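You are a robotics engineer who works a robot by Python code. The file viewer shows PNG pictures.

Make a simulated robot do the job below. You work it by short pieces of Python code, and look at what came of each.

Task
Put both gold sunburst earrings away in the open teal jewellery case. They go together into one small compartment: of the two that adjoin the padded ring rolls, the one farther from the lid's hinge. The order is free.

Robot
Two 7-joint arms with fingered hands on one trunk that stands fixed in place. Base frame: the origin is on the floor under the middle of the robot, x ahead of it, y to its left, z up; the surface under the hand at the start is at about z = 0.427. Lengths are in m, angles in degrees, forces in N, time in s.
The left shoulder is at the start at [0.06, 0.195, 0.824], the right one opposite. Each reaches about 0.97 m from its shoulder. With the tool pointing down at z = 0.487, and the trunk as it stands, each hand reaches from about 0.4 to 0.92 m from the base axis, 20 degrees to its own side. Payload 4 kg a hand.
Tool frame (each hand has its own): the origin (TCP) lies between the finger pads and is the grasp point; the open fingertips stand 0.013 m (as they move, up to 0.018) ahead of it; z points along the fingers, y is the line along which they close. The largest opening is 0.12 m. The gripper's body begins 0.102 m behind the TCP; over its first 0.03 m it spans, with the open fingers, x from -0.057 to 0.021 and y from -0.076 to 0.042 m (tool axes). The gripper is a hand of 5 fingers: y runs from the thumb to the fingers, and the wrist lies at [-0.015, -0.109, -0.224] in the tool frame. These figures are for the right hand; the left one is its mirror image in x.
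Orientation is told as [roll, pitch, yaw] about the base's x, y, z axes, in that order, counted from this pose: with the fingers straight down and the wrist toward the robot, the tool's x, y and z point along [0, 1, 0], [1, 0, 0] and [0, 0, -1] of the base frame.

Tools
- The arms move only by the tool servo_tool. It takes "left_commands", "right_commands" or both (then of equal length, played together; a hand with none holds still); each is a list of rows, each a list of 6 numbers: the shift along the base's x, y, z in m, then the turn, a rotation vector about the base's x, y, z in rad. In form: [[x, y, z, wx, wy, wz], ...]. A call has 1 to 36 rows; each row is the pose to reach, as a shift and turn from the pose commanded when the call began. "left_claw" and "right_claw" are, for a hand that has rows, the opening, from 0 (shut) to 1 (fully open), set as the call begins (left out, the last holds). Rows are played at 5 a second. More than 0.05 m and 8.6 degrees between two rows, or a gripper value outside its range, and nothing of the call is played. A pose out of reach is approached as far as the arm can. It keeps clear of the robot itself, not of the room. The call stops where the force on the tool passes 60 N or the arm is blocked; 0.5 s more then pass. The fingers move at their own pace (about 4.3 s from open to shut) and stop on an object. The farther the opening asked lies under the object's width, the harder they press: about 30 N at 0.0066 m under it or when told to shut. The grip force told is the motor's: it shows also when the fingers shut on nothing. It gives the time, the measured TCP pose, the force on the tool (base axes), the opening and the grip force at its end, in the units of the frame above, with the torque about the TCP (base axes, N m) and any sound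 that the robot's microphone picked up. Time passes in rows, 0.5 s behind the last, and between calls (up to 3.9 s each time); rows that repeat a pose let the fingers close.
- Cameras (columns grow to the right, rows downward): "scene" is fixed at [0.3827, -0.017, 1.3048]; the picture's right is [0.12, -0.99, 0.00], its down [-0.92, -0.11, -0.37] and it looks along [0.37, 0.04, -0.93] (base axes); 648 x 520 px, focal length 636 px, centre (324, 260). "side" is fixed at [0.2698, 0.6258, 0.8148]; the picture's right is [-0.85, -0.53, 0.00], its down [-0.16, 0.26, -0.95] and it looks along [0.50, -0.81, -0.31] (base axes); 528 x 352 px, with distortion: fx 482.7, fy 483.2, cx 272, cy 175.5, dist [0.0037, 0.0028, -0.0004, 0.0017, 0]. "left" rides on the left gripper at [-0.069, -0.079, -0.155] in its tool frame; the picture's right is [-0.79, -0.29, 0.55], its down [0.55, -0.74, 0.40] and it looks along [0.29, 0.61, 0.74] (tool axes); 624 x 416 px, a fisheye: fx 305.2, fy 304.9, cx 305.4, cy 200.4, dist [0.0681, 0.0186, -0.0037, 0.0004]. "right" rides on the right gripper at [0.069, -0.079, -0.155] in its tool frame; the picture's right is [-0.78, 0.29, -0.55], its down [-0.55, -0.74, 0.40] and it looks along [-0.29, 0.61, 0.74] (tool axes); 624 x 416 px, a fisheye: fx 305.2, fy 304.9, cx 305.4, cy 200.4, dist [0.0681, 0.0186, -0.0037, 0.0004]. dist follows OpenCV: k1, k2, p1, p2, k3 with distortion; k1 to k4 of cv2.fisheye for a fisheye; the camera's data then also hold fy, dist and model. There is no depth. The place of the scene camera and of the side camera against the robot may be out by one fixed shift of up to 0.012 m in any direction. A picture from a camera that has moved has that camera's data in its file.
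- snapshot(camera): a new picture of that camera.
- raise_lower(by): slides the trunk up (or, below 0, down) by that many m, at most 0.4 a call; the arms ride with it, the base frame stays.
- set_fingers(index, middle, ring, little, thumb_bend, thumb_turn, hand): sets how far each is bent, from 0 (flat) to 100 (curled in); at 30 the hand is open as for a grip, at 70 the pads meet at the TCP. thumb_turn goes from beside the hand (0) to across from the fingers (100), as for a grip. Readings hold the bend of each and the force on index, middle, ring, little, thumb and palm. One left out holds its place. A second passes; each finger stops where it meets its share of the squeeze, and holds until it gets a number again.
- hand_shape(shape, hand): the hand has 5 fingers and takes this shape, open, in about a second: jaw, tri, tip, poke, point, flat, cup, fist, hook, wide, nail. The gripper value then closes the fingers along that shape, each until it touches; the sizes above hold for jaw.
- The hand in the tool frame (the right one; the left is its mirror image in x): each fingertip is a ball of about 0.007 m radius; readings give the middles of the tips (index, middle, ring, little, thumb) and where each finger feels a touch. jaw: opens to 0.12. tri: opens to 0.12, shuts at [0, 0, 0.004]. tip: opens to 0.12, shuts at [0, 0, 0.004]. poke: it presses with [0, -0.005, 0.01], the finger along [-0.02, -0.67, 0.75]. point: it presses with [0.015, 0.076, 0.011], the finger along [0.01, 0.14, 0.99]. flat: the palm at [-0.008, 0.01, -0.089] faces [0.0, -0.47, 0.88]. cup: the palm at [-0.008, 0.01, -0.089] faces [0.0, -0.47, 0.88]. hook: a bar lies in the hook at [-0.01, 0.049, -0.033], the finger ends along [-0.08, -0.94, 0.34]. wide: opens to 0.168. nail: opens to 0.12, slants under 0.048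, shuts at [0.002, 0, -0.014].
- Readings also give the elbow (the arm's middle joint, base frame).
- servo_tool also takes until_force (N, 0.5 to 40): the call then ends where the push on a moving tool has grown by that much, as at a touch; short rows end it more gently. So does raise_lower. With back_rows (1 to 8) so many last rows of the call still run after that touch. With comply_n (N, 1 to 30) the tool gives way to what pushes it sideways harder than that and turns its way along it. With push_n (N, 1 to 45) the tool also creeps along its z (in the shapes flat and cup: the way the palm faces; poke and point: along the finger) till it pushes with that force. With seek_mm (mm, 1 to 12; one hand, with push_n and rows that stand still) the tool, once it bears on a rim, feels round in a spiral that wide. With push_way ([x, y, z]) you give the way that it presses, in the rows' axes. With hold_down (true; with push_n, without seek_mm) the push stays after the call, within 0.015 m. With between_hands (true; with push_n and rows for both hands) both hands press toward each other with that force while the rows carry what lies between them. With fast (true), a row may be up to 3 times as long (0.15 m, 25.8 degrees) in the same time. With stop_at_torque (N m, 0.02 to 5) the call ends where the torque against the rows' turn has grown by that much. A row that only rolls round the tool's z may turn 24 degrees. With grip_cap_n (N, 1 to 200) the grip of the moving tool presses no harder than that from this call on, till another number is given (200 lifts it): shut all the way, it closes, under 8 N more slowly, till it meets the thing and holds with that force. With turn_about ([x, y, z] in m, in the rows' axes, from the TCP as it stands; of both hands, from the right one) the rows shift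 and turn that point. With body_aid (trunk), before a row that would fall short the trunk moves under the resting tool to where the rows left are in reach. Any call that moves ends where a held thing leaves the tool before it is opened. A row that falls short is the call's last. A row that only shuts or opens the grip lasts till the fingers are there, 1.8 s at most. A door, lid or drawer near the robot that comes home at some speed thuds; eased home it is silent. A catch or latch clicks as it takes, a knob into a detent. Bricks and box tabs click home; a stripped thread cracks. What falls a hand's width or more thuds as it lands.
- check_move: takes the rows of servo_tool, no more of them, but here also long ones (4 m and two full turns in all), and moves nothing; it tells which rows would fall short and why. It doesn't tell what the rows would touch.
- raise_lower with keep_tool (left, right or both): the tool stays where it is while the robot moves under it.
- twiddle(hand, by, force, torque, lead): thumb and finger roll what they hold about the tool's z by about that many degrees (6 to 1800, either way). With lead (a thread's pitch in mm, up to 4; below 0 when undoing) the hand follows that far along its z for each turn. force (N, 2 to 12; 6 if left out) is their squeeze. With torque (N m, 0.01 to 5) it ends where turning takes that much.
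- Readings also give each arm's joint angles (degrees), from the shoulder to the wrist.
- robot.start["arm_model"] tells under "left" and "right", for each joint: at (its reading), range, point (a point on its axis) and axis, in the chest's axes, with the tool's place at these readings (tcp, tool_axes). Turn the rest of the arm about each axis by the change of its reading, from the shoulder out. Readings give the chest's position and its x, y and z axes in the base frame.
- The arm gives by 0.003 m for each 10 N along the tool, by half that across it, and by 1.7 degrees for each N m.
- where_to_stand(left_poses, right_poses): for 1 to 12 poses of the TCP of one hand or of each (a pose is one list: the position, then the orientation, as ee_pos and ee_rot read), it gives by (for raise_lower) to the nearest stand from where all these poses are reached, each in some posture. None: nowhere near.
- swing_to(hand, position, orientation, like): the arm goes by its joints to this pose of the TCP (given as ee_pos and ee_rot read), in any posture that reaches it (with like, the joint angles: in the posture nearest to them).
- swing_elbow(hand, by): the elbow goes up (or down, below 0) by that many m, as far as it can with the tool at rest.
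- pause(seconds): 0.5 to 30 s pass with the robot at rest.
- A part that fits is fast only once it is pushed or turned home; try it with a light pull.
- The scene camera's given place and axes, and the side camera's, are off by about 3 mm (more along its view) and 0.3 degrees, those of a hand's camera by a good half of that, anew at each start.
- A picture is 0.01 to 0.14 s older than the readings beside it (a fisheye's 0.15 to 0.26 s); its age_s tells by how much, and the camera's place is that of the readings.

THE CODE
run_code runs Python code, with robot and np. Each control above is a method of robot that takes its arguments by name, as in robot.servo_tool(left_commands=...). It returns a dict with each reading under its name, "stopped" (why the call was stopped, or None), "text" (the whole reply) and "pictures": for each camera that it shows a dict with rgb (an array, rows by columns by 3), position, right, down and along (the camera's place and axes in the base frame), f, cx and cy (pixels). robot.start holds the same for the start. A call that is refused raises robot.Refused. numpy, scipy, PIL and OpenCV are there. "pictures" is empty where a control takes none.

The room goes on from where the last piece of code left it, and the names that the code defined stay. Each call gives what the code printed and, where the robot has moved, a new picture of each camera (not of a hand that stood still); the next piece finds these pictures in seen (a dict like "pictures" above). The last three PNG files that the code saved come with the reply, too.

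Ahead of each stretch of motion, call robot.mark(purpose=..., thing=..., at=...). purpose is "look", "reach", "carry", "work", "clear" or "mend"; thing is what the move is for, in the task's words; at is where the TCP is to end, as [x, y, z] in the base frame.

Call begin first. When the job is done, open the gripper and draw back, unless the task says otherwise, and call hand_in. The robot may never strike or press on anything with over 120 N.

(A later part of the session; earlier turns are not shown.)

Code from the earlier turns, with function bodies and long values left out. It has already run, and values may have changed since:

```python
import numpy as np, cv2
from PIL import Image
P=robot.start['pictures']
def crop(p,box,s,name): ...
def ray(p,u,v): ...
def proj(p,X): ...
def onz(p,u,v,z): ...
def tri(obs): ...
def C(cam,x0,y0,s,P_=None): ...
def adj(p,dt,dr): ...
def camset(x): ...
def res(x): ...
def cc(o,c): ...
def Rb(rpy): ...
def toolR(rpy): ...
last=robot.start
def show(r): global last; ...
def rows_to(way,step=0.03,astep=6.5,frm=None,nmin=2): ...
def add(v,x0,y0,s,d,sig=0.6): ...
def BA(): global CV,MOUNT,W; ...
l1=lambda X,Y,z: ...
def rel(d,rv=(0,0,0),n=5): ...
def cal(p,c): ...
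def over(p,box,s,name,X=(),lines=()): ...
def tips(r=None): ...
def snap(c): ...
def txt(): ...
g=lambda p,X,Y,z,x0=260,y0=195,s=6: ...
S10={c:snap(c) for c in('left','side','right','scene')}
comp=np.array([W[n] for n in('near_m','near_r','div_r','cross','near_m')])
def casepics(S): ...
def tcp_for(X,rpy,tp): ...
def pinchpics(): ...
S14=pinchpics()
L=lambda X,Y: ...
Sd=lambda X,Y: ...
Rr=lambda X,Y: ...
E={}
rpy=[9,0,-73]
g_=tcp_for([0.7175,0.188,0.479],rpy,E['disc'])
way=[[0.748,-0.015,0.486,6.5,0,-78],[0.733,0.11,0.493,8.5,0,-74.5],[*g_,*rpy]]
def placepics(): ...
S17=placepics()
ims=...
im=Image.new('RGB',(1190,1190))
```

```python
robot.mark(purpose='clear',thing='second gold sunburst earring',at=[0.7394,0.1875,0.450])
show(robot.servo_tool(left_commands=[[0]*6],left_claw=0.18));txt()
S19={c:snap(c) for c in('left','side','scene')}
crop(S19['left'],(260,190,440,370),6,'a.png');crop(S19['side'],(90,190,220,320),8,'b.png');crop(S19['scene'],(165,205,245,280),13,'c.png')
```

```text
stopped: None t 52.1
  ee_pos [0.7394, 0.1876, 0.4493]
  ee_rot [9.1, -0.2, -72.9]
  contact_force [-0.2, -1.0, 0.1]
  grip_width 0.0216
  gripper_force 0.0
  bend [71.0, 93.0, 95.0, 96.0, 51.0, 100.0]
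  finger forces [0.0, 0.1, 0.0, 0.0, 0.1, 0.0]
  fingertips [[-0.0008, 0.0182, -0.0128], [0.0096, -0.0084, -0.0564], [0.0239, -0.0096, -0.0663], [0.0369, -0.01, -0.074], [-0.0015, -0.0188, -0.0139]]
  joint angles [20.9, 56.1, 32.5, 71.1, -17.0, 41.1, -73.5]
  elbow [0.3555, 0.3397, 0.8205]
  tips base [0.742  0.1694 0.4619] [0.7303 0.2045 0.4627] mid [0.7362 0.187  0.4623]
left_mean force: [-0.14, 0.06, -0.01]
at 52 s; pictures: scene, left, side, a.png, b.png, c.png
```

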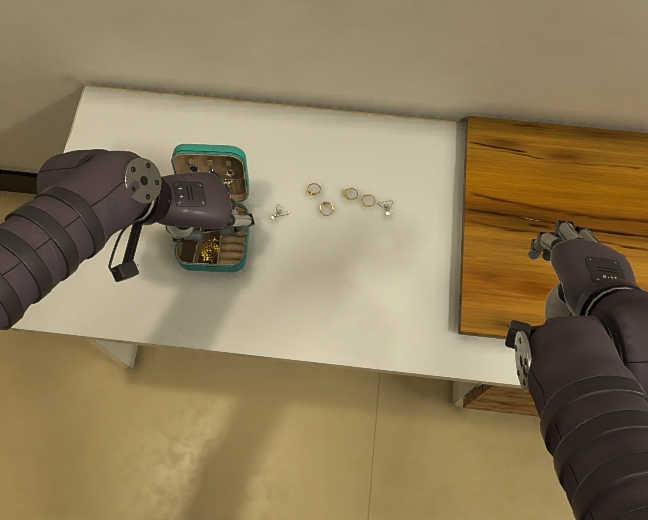

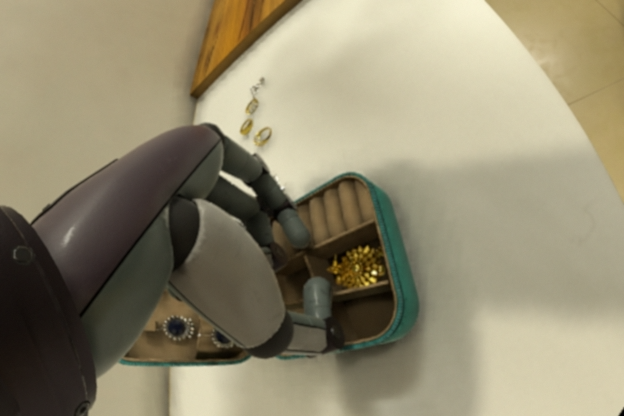

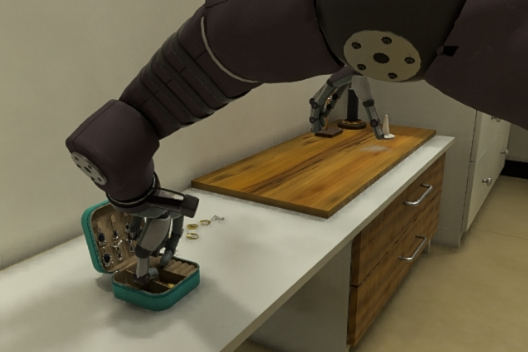

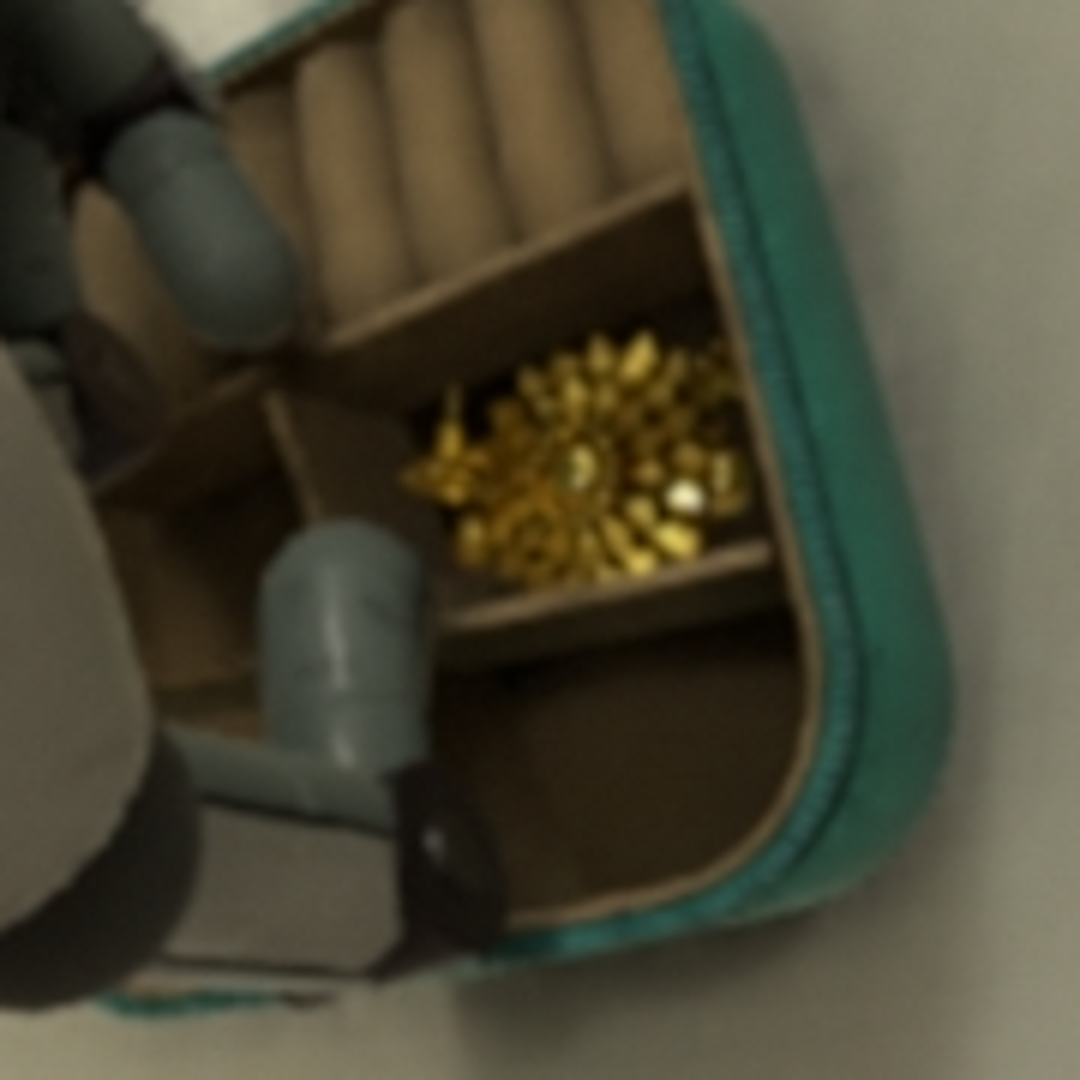

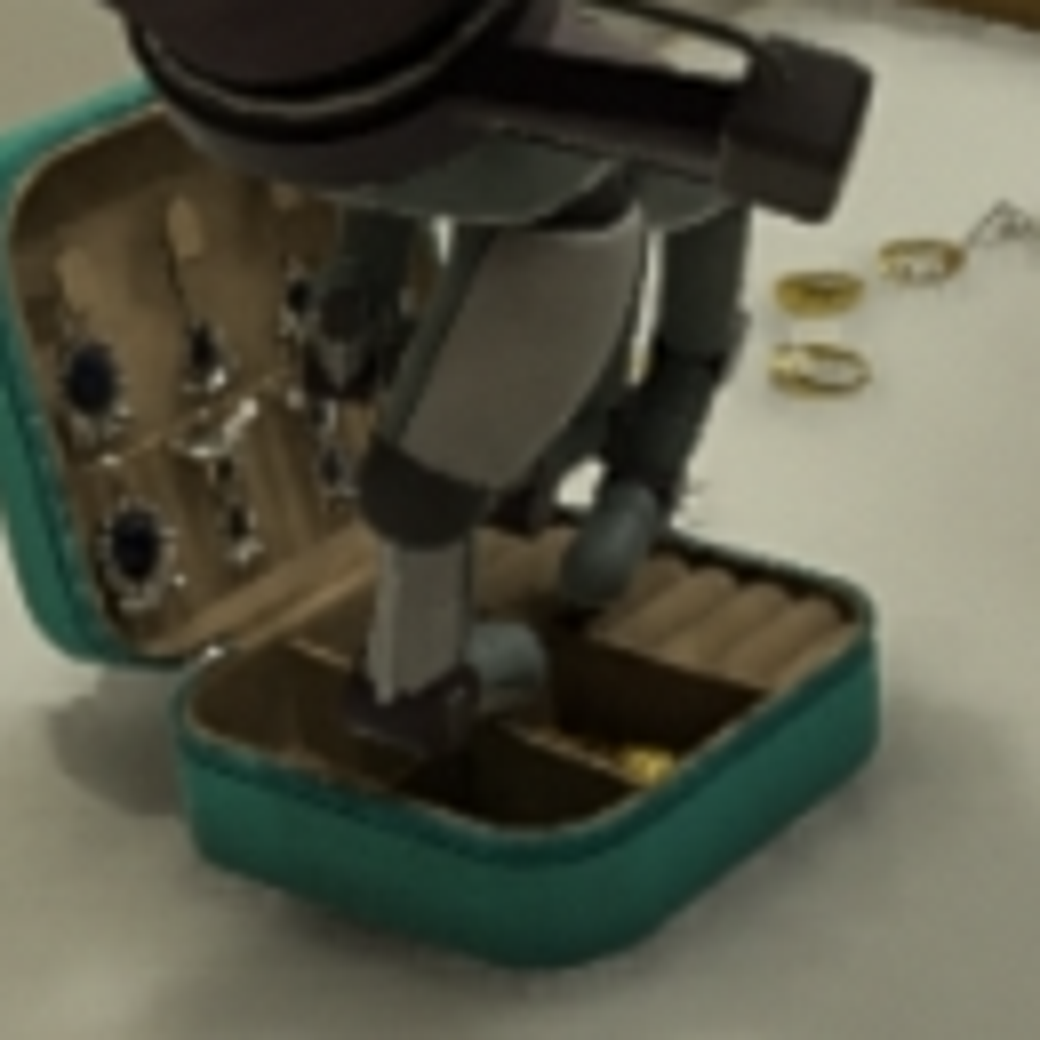

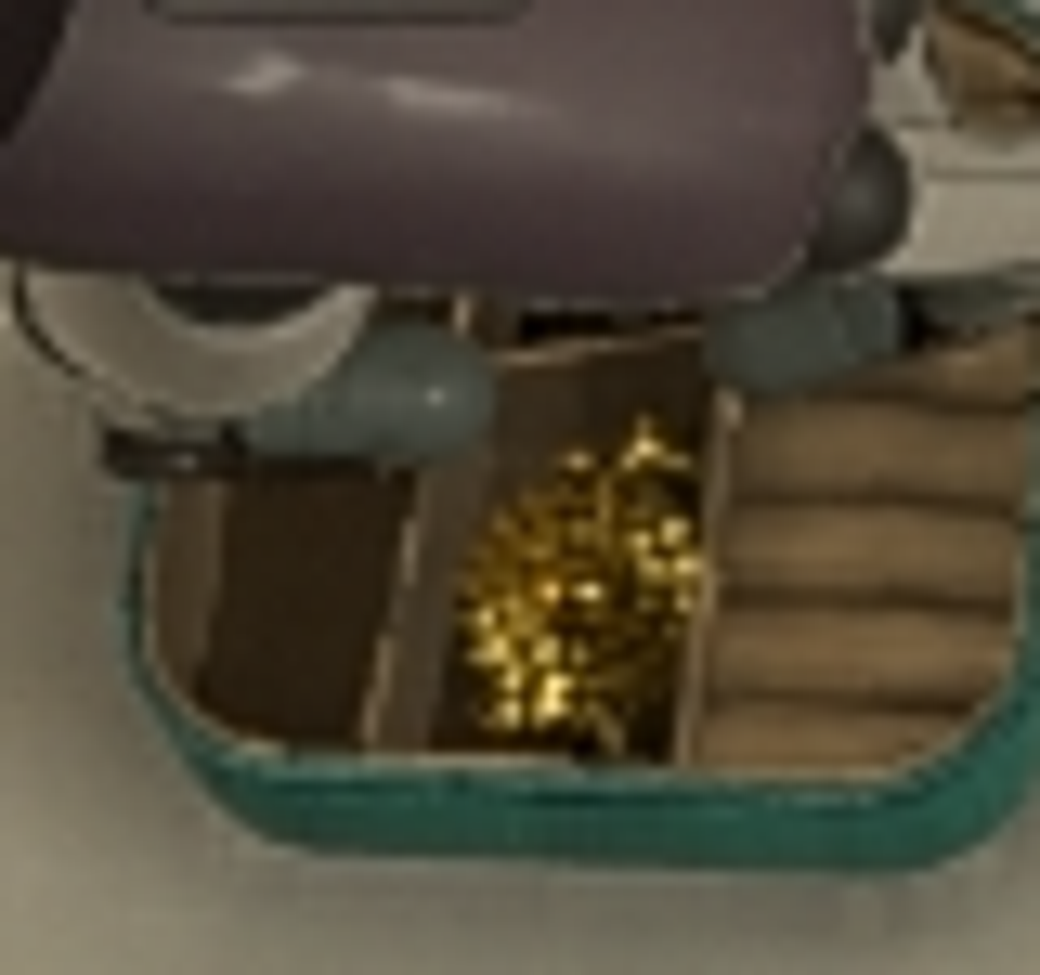

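```python
robot.mark(purpose='clear',thing='second gold sunburst earring',at=[0.64,0.27,0.60])
show(robot.servo_tool(left_commands=[[0,0,0.007,0,0,0],[-0.003,0,0.02,0,0,0],[-0.009,0.002,0.038,0,0,0]]))
show(robot.servo_tool(left_commands=rows_to([[0.64,0.27,0.60,0,0,-55]],step=0.022),left_claw=1.0))
S20={c:snap(c) for c in('left','side','scene')}
u,v=proj(S20['left'],[0.74,0.19,0.45])[0].astype(int)
crop(S20['left'],(u-70,v-70,u+70,v+70),7,'a.png');crop(S20['side'],(70,180,220,320),7,'b.png')
im=Image.new('RGB',(1250,1400))
for i,s in enumerate((P['scene'],S20['scene'])): im.paste(Image.fromarray(s['rgb']).crop((160,140,410,280)).resize((1250,700),Image.BICUBIC),(0,700*i))
im.save('c.png')
```

```text
stopped: None t 53.3
  ee_pos [0.7293, 0.1897, 0.4899]
  ee_rot [9.2, -0.2, -72.8]
  contact_force [-0.8, -0.8, 0.0]
  grip_width 0.0219
  gripper_force 0.2
  bend [71.0, 93.0, 95.0, 96.0, 51.0, 100.0]
  finger forces [0.1, 0.1, 0.0, 0.1, 0.0, 0.0]
  fingertips [[-0.0008, 0.0182, -0.0128], [0.0088, -0.0075, -0.0562], [0.0239, -0.0096, -0.0663], [0.0369, -0.01, -0.074], [-0.0015, -0.0188, -0.0139]]
  joint angles [20.9, 51.3, 33.0, 74.0, -15.7, 42.6, -72.2]
  elbow [0.3446, 0.3398, 0.8485]
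  tips base [0.732  0.1715 0.5025] [0.7202 0.2066 0.5033] mid [0.7261 0.1891 0.5029]
stopped: None t 55.7
  ee_pos [0.6415, 0.2701, 0.5968]
  ee_rot [0.1, 0.1, -55.3]
  contact_force [0.1, -1.0, -0.4]
  grip_width 0.1123
  gripper_force 0.0
  bend [30.0, 93.0, 95.0, 96.0, 34.0, 97.0]
  finger forces [0.0, 0.0, 0.0, 0.0, 0.1, 0.0]
  fingertips [[0.0005, 0.0661, 0.005], [0.0088, -0.0075, -0.0562], [0.0239, -0.0096, -0.0663], [0.0369, -0.01, -0.074], [-0.0003, -0.0666, 0.0009]]
  joint angles [28.3, 29.6, 31.5, 86.7, -4.2, 47.4, -59.6]
  elbow [0.2469, 0.3681, 0.941]
  tips base [0.6795 0.2161 0.5917] [0.6033 0.3247 0.596 ] mid [0.6414 0.2704 0.5939]
at 56 s; pictures: scene, left, side, a.png, b.png, c.png
```

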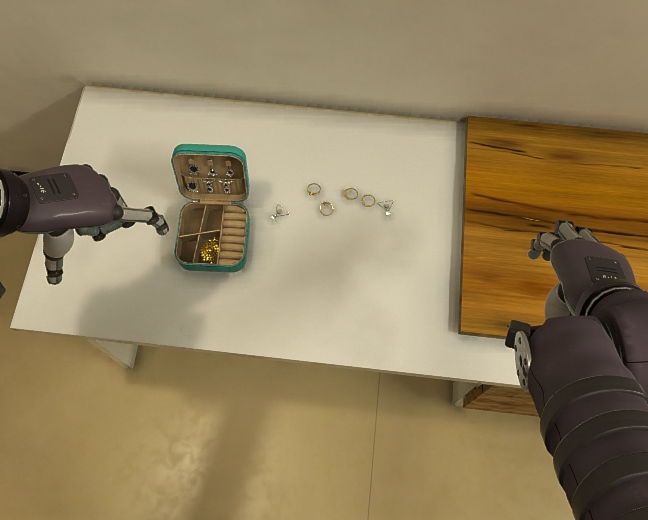

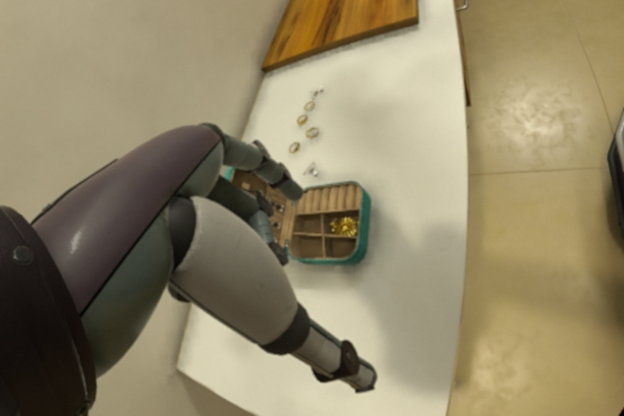

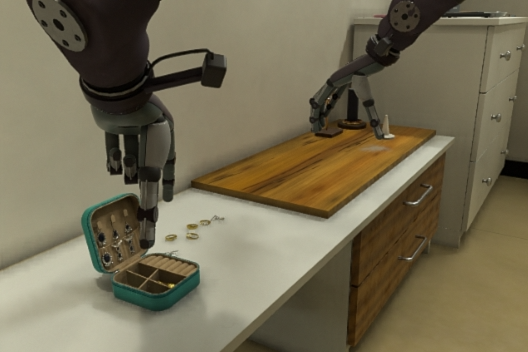

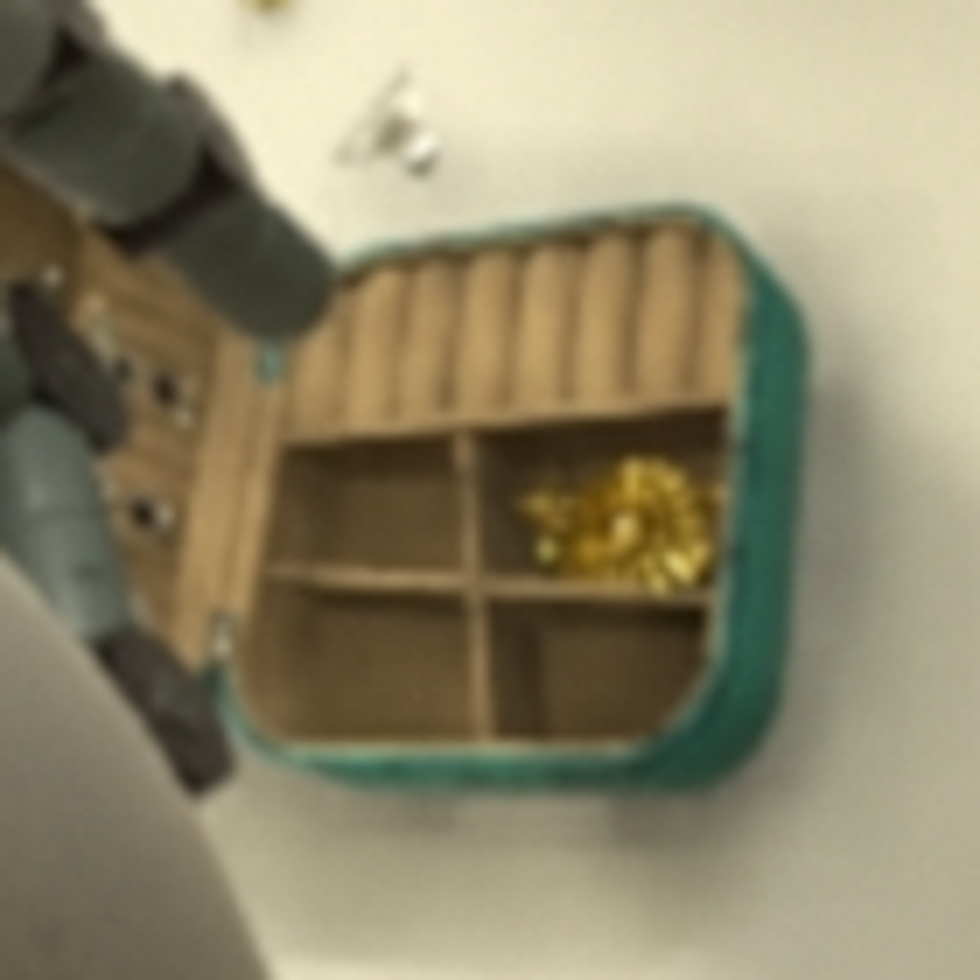

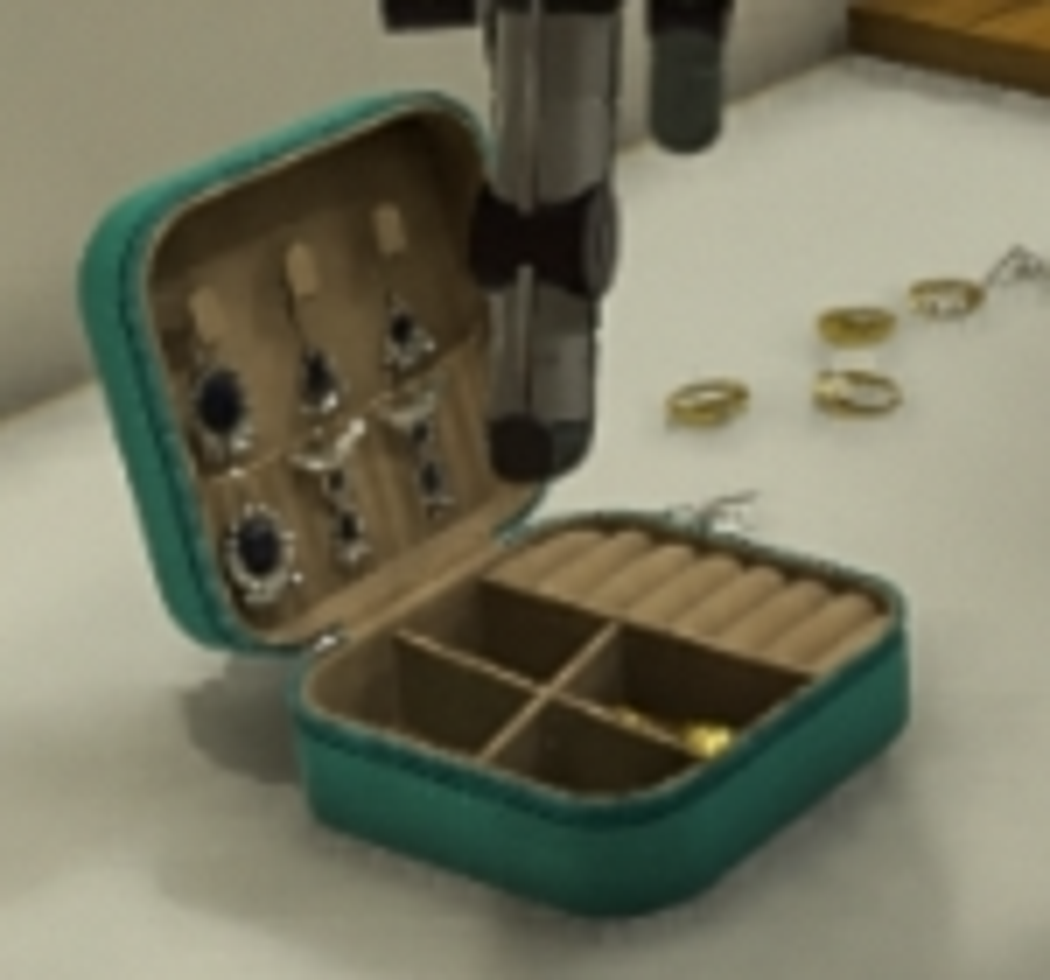

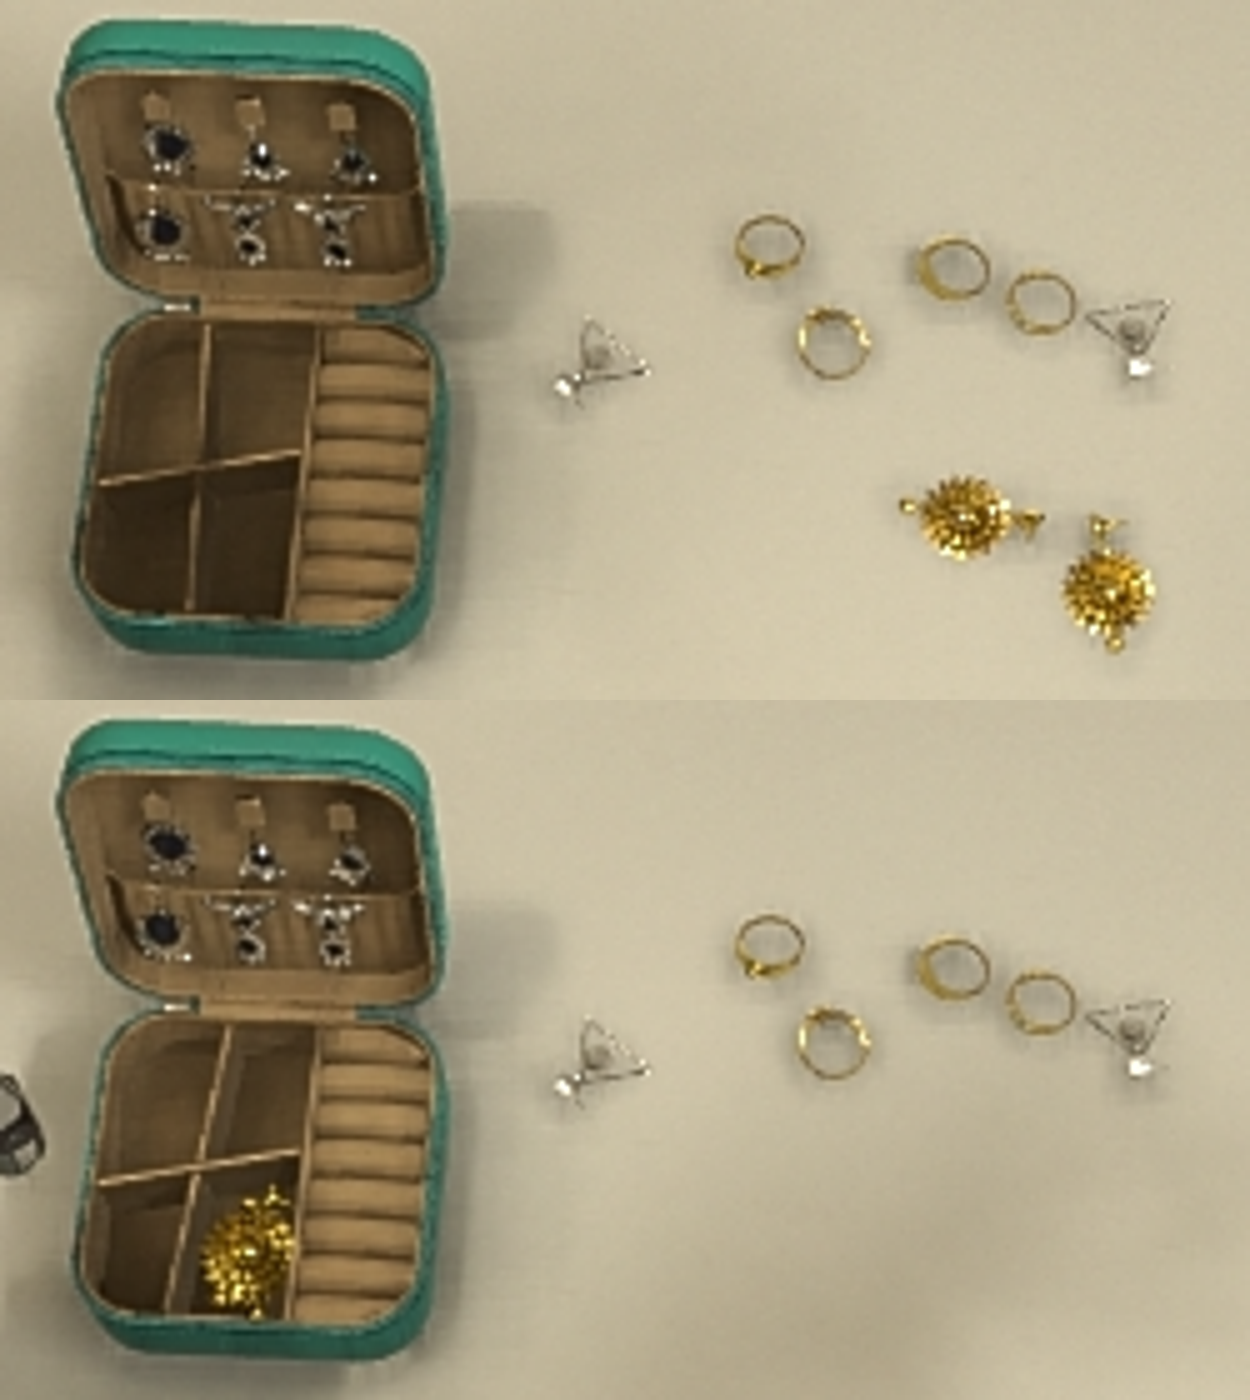

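```python
p=cal(S19['left'],'left');pc=cal(S19['scene'],'scene');ps=cal(S19['side'],'side')
L=lambda X,Y:(p,260+X/6-.5,190+Y/6-.5); Sc=lambda X,Y:(pc,165+X/13-.5,205+Y/13-.5); Sd=lambda X,Y:(ps,90+X/8-.5,190+Y/8-.5)
print('boss',*tri([L(578,466),Sc(588,592)]),'stud',*tri([L(447,470),Sc(640,447)]),'high edge',*tri([L(675,545),Sd(652,768)]))
def ang(a,b):
    d=onz(pc,160+a[0]/5-.5,140+a[1]/5-.5,.453)-onz(pc,160+b[0]/5-.5,140+b[1]/5-.5,.453);return np.degrees(np.arctan2(d[1],d[0]))
print('divider',ang((208,325),(190,608)),ang((229,327),(168,608)))
```

```text
boss [0.7217 0.1905 0.4347] [0.0002, 0.0002] stud [0.7388 0.1873 0.4351] [0.0012, 0.0012] high edge [0.6995 0.2045 0.4537] [0.0021, 0.0021]
divider 7.453076643946535 -0.53364945747608
at 56 s; pictures: none, as the robot has not moved
```

Request:
hand_in()

```text
Handed in.
```

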